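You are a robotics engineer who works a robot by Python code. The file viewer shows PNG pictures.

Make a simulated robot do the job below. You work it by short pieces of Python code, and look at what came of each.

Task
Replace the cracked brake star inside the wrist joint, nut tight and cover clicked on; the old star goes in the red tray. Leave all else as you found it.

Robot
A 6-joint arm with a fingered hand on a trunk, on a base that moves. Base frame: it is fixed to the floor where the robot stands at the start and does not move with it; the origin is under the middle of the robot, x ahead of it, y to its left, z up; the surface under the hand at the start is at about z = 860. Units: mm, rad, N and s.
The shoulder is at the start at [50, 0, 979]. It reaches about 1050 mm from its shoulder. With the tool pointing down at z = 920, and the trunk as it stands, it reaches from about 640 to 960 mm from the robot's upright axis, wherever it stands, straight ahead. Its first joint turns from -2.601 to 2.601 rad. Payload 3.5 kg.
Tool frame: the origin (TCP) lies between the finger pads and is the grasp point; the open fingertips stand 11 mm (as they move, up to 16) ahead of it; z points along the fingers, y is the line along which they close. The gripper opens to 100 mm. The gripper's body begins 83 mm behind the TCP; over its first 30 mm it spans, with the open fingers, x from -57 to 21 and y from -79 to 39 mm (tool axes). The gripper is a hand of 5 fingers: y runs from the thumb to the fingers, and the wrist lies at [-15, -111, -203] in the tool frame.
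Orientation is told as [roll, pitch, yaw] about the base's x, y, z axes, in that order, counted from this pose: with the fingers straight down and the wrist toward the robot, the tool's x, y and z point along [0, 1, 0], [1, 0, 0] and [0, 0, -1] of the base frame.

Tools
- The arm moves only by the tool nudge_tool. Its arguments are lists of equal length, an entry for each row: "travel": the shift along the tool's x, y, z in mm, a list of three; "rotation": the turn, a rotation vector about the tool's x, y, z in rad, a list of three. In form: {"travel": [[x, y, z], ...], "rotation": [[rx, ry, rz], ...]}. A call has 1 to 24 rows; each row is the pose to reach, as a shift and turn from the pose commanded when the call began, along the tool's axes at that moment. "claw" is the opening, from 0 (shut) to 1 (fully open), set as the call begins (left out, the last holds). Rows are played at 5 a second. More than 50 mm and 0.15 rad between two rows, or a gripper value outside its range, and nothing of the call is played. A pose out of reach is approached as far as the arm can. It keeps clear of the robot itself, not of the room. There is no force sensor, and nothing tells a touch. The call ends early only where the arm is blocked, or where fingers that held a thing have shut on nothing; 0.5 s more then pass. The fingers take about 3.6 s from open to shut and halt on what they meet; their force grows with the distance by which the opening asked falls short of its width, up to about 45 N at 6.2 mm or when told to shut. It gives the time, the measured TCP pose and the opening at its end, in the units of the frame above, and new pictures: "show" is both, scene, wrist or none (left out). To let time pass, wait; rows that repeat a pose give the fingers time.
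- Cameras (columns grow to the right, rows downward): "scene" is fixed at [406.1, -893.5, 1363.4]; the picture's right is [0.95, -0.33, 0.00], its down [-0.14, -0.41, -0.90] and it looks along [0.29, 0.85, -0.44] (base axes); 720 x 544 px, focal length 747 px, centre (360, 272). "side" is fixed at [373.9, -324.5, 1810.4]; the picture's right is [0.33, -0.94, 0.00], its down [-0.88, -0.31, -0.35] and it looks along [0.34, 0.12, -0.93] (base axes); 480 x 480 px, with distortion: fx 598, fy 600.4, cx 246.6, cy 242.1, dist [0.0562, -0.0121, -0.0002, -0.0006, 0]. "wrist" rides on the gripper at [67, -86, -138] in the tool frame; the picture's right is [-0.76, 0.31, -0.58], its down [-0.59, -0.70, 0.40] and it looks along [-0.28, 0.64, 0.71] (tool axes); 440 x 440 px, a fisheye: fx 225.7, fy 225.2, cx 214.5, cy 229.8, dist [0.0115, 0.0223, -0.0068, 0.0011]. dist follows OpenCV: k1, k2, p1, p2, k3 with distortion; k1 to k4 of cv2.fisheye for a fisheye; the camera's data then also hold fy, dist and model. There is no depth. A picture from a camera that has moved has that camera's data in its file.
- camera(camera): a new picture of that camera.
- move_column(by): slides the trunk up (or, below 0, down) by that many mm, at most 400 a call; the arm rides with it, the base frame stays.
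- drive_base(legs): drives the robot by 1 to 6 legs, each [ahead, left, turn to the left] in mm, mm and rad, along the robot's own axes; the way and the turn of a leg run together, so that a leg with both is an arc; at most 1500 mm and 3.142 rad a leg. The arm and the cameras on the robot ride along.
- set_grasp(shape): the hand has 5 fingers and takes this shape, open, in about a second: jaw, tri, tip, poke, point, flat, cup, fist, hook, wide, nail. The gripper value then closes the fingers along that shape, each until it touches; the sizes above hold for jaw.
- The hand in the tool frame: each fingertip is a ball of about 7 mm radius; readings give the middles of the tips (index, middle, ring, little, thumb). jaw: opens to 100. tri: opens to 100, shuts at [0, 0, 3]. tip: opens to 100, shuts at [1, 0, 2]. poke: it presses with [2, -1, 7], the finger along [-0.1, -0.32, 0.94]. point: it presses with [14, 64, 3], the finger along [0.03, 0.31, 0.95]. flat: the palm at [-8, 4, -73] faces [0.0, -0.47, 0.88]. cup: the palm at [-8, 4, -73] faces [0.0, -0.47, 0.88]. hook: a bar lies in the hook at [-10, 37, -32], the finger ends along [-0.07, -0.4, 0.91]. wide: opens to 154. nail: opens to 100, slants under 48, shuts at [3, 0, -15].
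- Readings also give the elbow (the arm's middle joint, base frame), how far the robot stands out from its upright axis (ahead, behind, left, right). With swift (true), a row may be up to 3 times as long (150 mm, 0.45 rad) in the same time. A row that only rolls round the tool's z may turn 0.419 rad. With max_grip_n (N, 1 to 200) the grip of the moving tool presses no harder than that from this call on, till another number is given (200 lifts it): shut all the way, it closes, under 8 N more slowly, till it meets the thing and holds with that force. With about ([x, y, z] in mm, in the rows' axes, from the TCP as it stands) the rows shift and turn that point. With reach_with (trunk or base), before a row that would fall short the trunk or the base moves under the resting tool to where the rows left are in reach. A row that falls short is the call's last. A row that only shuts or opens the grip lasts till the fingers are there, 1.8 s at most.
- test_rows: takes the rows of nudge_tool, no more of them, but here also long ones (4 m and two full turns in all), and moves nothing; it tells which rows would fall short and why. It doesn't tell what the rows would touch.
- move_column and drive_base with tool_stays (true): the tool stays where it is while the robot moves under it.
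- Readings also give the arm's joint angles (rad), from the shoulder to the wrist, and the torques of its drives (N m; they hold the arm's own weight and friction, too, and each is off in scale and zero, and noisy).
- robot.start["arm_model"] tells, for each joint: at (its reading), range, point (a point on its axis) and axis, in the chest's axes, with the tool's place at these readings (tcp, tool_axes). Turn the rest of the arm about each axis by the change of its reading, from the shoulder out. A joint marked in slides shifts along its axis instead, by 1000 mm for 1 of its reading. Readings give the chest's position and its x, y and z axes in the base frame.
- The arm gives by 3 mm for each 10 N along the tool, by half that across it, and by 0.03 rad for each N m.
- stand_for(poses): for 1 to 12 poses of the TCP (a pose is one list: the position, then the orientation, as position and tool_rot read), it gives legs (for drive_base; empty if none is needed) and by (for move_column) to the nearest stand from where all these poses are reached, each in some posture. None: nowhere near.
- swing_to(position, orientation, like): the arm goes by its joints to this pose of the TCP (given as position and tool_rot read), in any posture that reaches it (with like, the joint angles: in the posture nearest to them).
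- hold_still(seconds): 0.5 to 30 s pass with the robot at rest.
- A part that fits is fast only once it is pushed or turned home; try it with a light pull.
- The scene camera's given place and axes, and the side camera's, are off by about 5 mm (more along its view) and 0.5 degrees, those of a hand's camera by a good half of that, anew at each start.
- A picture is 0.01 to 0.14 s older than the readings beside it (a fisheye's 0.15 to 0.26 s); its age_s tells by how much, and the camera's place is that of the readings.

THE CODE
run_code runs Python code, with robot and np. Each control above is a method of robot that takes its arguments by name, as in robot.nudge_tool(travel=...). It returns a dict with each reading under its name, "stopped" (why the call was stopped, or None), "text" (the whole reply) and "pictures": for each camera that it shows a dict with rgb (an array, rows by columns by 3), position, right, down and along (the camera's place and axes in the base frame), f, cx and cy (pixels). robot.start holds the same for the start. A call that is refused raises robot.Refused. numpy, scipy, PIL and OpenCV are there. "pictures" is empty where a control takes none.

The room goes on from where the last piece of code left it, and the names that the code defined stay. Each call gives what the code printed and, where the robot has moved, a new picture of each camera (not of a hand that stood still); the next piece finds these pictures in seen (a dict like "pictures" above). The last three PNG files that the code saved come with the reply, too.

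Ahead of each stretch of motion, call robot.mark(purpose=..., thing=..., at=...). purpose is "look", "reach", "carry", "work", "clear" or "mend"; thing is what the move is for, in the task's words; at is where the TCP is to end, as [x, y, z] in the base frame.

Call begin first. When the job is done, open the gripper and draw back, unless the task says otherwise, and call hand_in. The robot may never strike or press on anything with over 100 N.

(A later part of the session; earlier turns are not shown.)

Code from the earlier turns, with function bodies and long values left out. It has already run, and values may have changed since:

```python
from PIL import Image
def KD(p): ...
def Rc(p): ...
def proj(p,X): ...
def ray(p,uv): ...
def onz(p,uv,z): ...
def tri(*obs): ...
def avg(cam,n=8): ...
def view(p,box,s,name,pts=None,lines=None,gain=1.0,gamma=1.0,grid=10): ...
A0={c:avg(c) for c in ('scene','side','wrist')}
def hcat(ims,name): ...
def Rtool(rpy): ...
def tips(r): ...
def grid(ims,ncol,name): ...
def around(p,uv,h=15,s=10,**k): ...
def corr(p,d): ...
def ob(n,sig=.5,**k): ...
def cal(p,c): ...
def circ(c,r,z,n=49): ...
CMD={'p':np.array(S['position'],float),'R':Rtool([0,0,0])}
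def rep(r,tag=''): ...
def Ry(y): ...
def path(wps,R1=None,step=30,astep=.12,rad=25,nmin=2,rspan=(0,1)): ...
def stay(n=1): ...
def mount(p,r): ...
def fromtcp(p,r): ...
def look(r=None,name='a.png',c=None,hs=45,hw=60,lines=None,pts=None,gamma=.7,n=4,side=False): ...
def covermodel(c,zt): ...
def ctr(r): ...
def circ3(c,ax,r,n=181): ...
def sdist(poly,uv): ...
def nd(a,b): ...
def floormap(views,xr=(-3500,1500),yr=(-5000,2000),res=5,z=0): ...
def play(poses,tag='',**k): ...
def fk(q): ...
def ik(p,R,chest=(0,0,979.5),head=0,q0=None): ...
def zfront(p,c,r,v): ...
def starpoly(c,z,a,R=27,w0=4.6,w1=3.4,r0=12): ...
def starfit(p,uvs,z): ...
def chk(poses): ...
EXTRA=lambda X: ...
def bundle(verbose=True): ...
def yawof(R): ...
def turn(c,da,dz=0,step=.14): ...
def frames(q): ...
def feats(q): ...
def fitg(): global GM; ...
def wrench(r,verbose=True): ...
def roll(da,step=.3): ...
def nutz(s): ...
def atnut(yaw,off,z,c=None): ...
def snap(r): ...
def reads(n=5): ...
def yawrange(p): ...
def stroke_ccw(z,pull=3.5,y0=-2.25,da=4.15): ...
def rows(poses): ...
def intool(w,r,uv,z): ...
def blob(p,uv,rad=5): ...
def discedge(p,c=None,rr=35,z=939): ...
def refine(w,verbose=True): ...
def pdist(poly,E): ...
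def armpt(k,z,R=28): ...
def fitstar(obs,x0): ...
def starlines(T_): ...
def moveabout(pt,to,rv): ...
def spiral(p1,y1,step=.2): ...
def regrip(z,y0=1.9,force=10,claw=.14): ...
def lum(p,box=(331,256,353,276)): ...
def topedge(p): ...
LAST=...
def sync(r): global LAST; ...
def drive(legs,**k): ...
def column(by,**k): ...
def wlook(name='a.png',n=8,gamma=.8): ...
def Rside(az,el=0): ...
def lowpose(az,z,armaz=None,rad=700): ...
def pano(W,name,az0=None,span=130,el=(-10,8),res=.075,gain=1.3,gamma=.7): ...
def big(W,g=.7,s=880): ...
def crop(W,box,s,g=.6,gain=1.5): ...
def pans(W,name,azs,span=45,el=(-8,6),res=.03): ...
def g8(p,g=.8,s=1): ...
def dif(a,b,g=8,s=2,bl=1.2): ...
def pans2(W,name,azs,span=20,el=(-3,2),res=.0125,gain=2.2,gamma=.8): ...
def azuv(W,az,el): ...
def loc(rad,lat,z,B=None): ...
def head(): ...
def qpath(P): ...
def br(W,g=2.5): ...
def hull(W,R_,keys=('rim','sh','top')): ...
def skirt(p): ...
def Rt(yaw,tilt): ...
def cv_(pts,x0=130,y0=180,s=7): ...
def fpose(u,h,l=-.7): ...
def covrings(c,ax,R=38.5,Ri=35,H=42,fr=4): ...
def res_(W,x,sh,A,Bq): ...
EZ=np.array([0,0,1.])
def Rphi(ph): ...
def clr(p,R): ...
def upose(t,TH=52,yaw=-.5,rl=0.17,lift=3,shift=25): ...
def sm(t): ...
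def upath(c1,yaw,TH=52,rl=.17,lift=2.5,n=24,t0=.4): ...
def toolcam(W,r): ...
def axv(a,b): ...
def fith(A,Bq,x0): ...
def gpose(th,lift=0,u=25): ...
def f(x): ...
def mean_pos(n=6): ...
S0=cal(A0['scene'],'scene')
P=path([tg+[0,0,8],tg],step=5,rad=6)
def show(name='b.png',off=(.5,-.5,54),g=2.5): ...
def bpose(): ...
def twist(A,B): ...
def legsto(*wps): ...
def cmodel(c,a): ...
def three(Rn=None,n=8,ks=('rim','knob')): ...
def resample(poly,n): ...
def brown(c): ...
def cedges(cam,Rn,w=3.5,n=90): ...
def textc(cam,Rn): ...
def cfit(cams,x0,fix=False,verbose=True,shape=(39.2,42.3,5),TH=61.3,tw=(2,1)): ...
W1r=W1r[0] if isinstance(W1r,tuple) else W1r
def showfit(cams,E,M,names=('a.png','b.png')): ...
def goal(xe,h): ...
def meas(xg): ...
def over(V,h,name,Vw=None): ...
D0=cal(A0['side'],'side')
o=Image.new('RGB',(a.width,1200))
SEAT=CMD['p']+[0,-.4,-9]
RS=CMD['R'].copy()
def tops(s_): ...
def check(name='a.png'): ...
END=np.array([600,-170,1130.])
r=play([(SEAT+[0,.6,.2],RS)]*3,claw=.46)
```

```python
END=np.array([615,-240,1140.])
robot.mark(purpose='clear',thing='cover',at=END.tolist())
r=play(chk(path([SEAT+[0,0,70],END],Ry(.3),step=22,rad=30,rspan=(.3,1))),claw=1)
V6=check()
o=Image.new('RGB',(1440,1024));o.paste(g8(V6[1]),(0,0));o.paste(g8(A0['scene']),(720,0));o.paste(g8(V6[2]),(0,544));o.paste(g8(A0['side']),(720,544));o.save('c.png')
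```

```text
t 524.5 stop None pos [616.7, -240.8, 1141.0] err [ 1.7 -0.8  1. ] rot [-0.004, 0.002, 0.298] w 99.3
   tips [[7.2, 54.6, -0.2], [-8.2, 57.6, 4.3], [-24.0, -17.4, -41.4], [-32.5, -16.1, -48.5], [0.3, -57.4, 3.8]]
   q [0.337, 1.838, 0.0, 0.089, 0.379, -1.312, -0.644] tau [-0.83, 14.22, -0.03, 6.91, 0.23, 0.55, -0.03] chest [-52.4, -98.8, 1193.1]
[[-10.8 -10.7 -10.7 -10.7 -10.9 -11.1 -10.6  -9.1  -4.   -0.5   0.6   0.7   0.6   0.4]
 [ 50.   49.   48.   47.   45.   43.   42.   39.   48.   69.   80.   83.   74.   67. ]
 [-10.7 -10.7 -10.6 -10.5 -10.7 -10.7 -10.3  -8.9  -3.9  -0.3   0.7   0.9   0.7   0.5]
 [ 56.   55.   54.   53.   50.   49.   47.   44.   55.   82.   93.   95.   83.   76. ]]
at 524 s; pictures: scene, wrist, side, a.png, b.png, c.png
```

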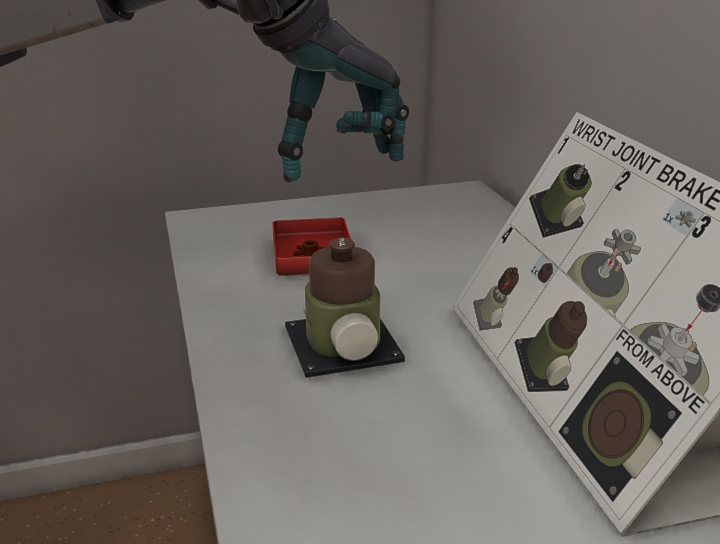

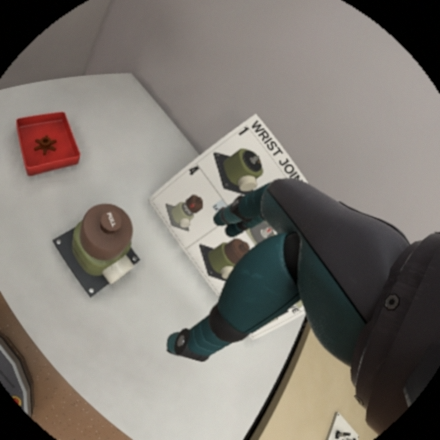

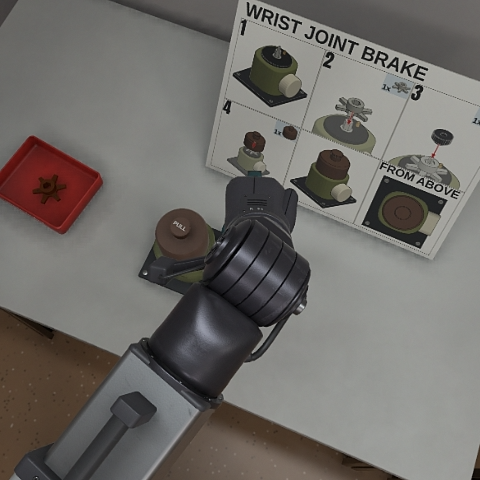

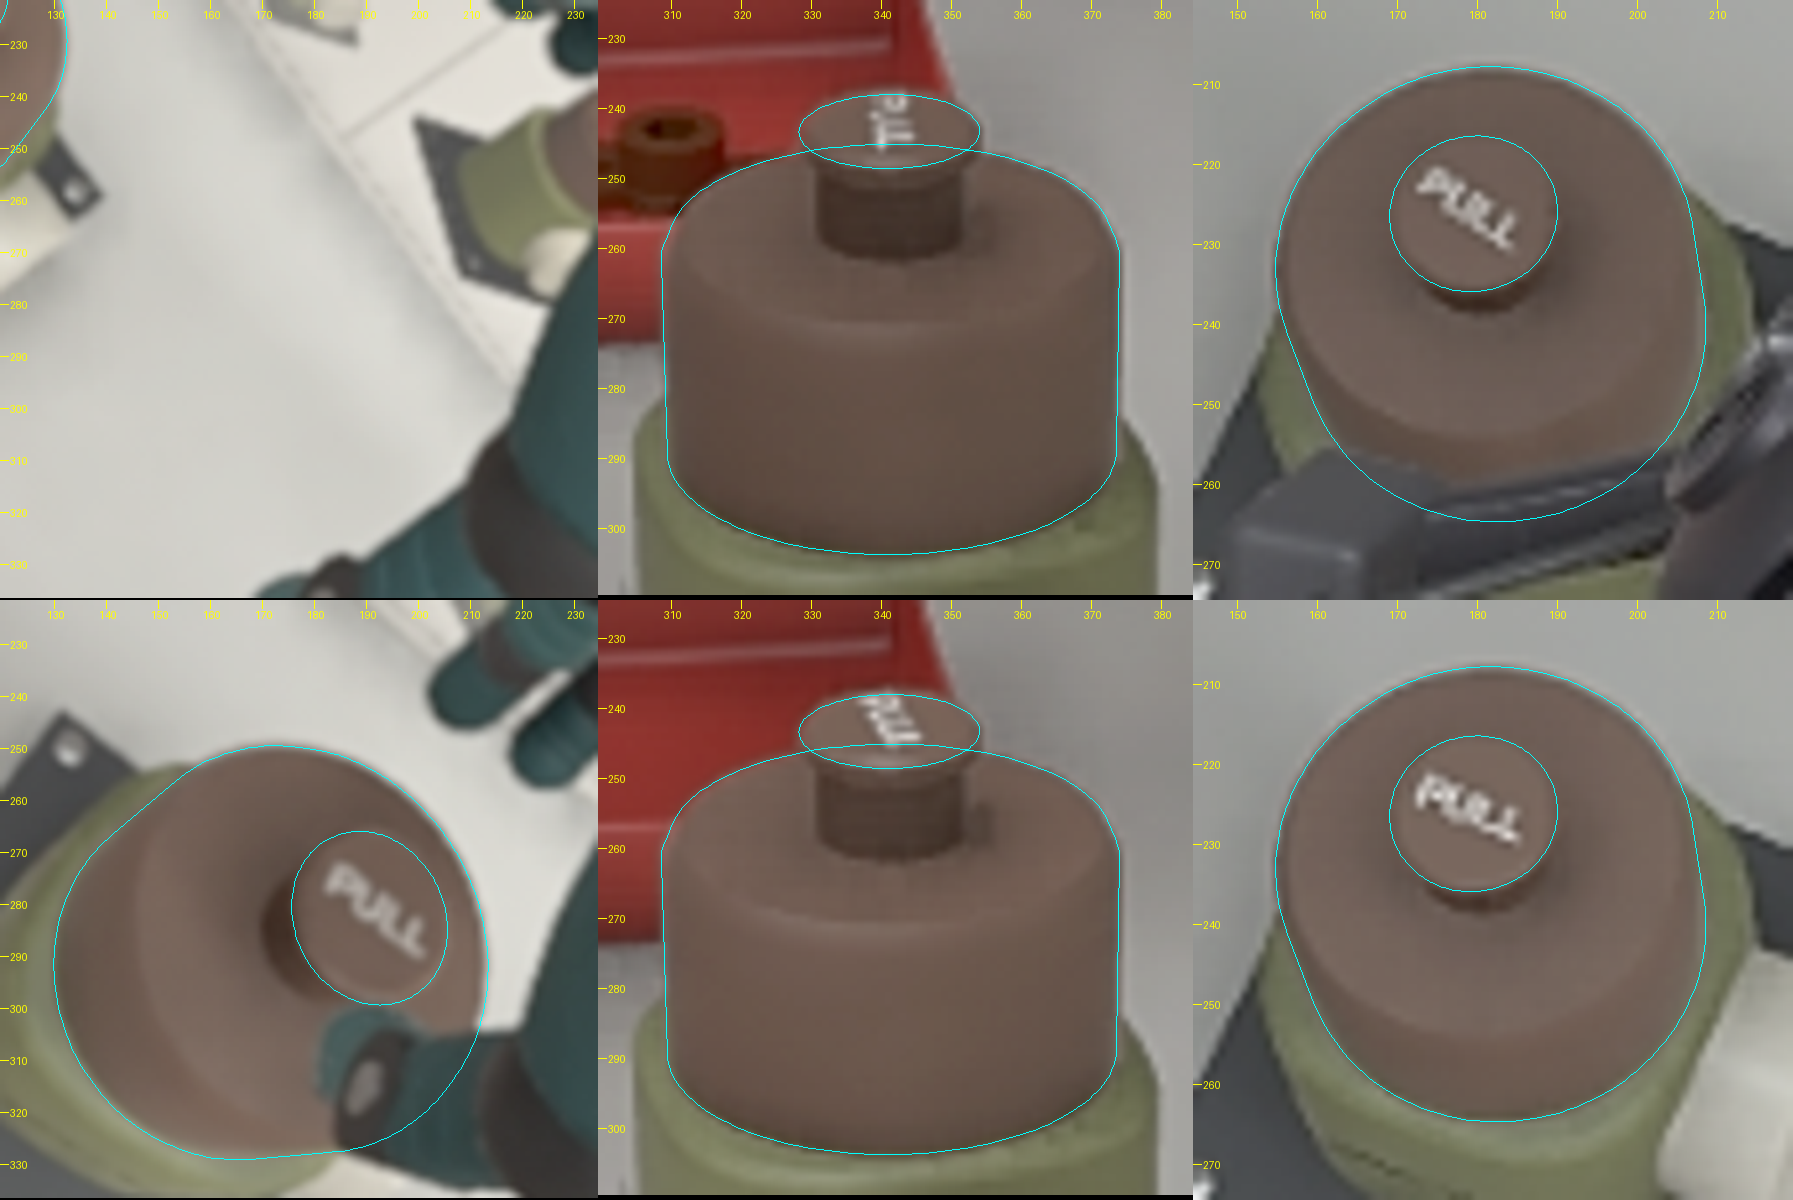

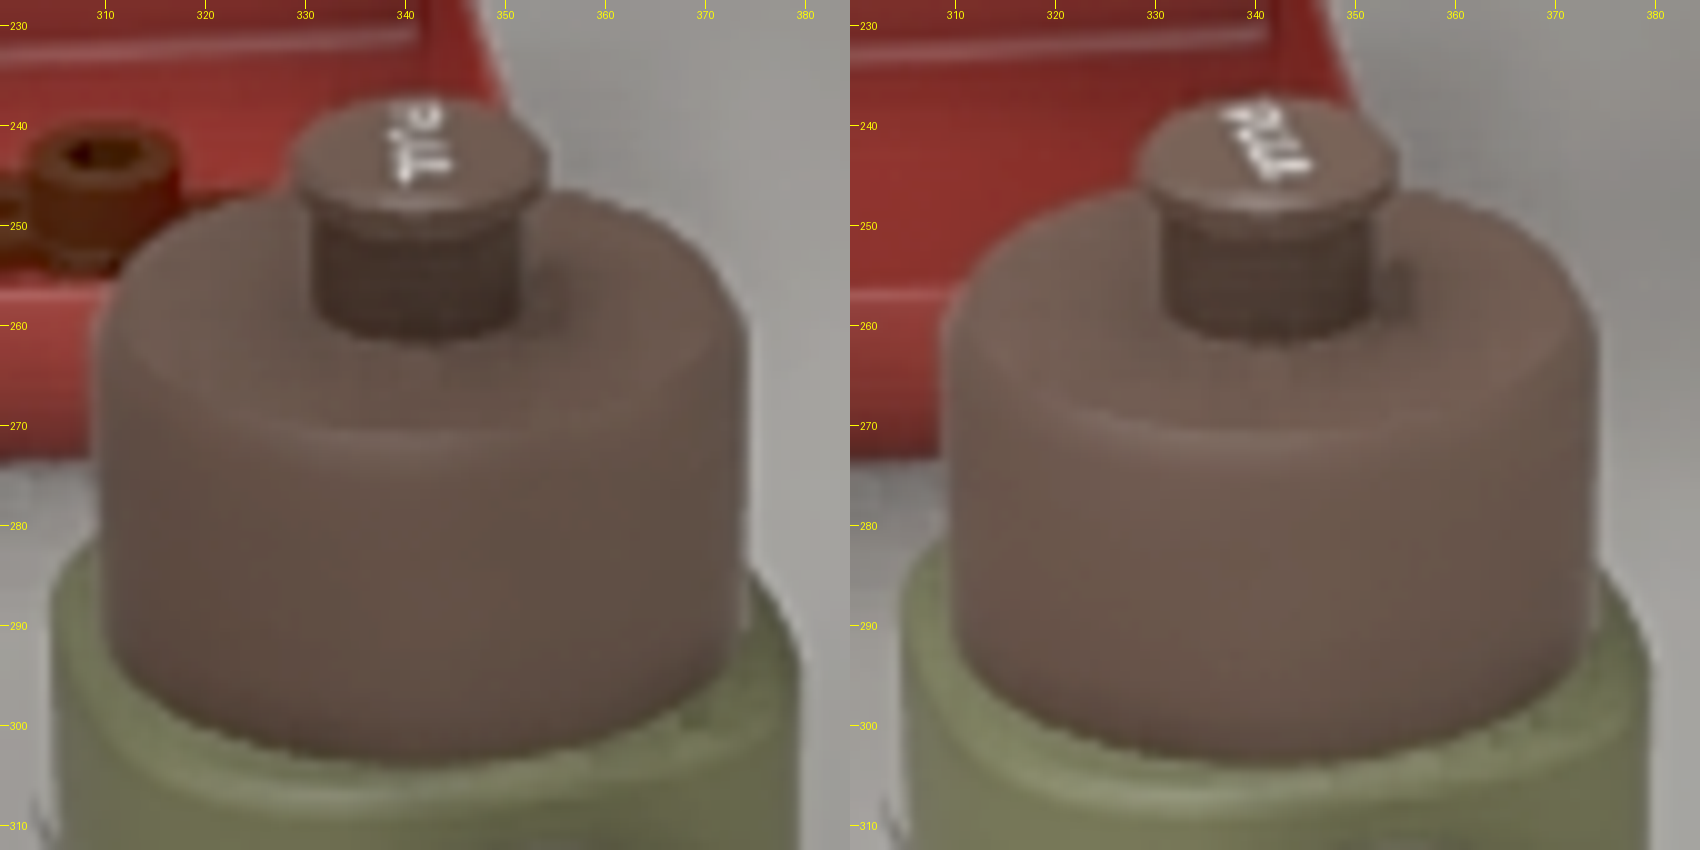

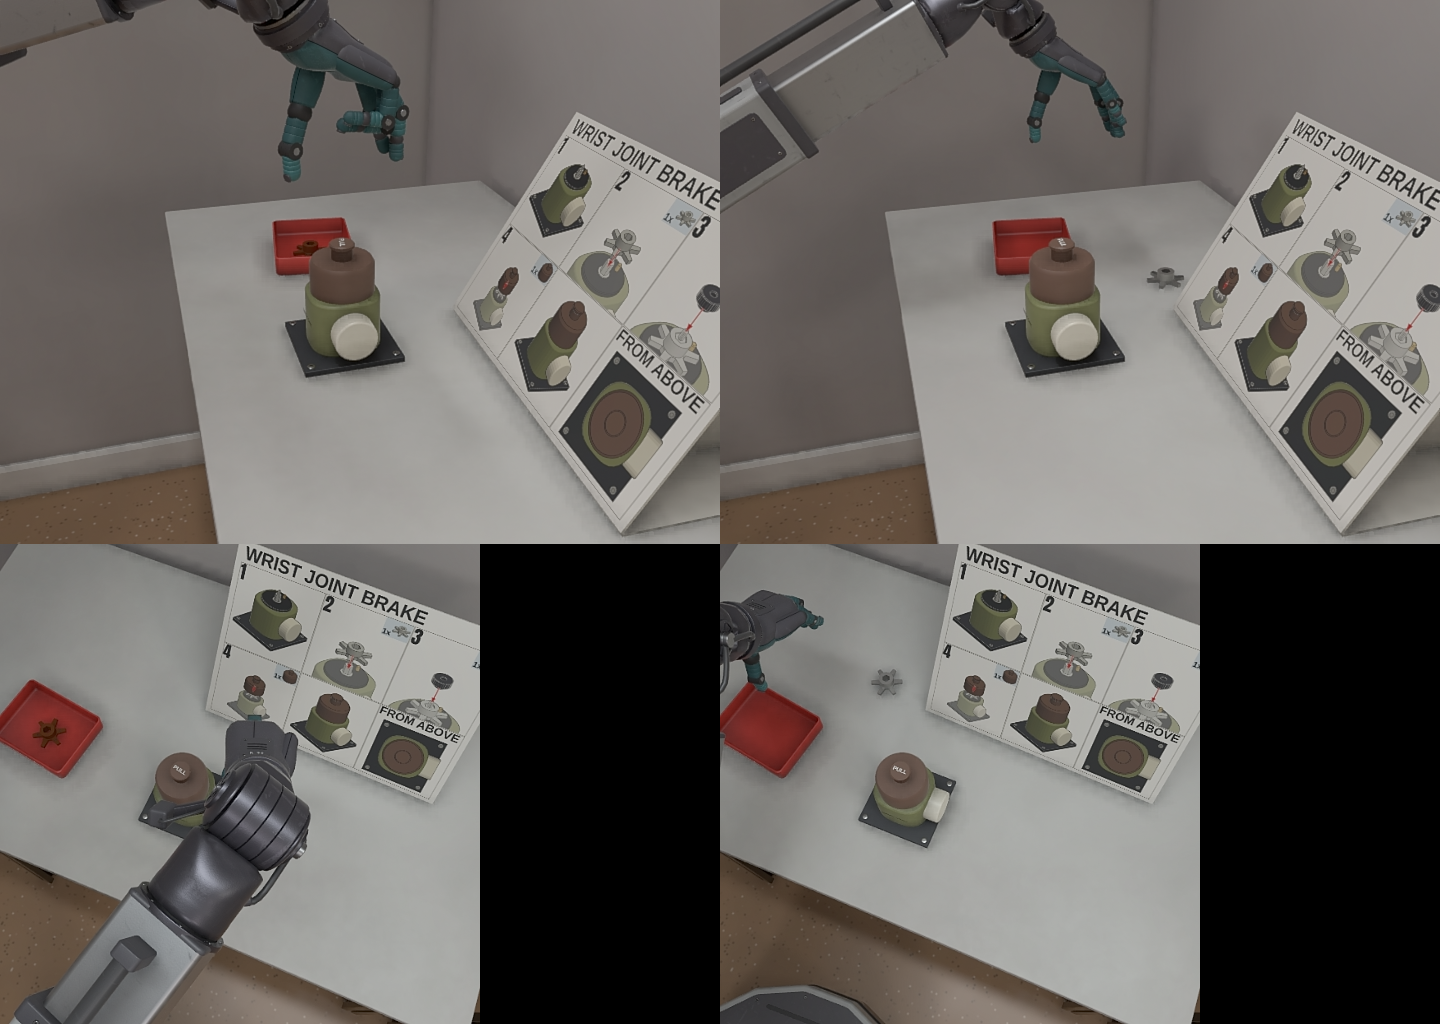

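Request:
hand_in()

```text
Handed in.
```

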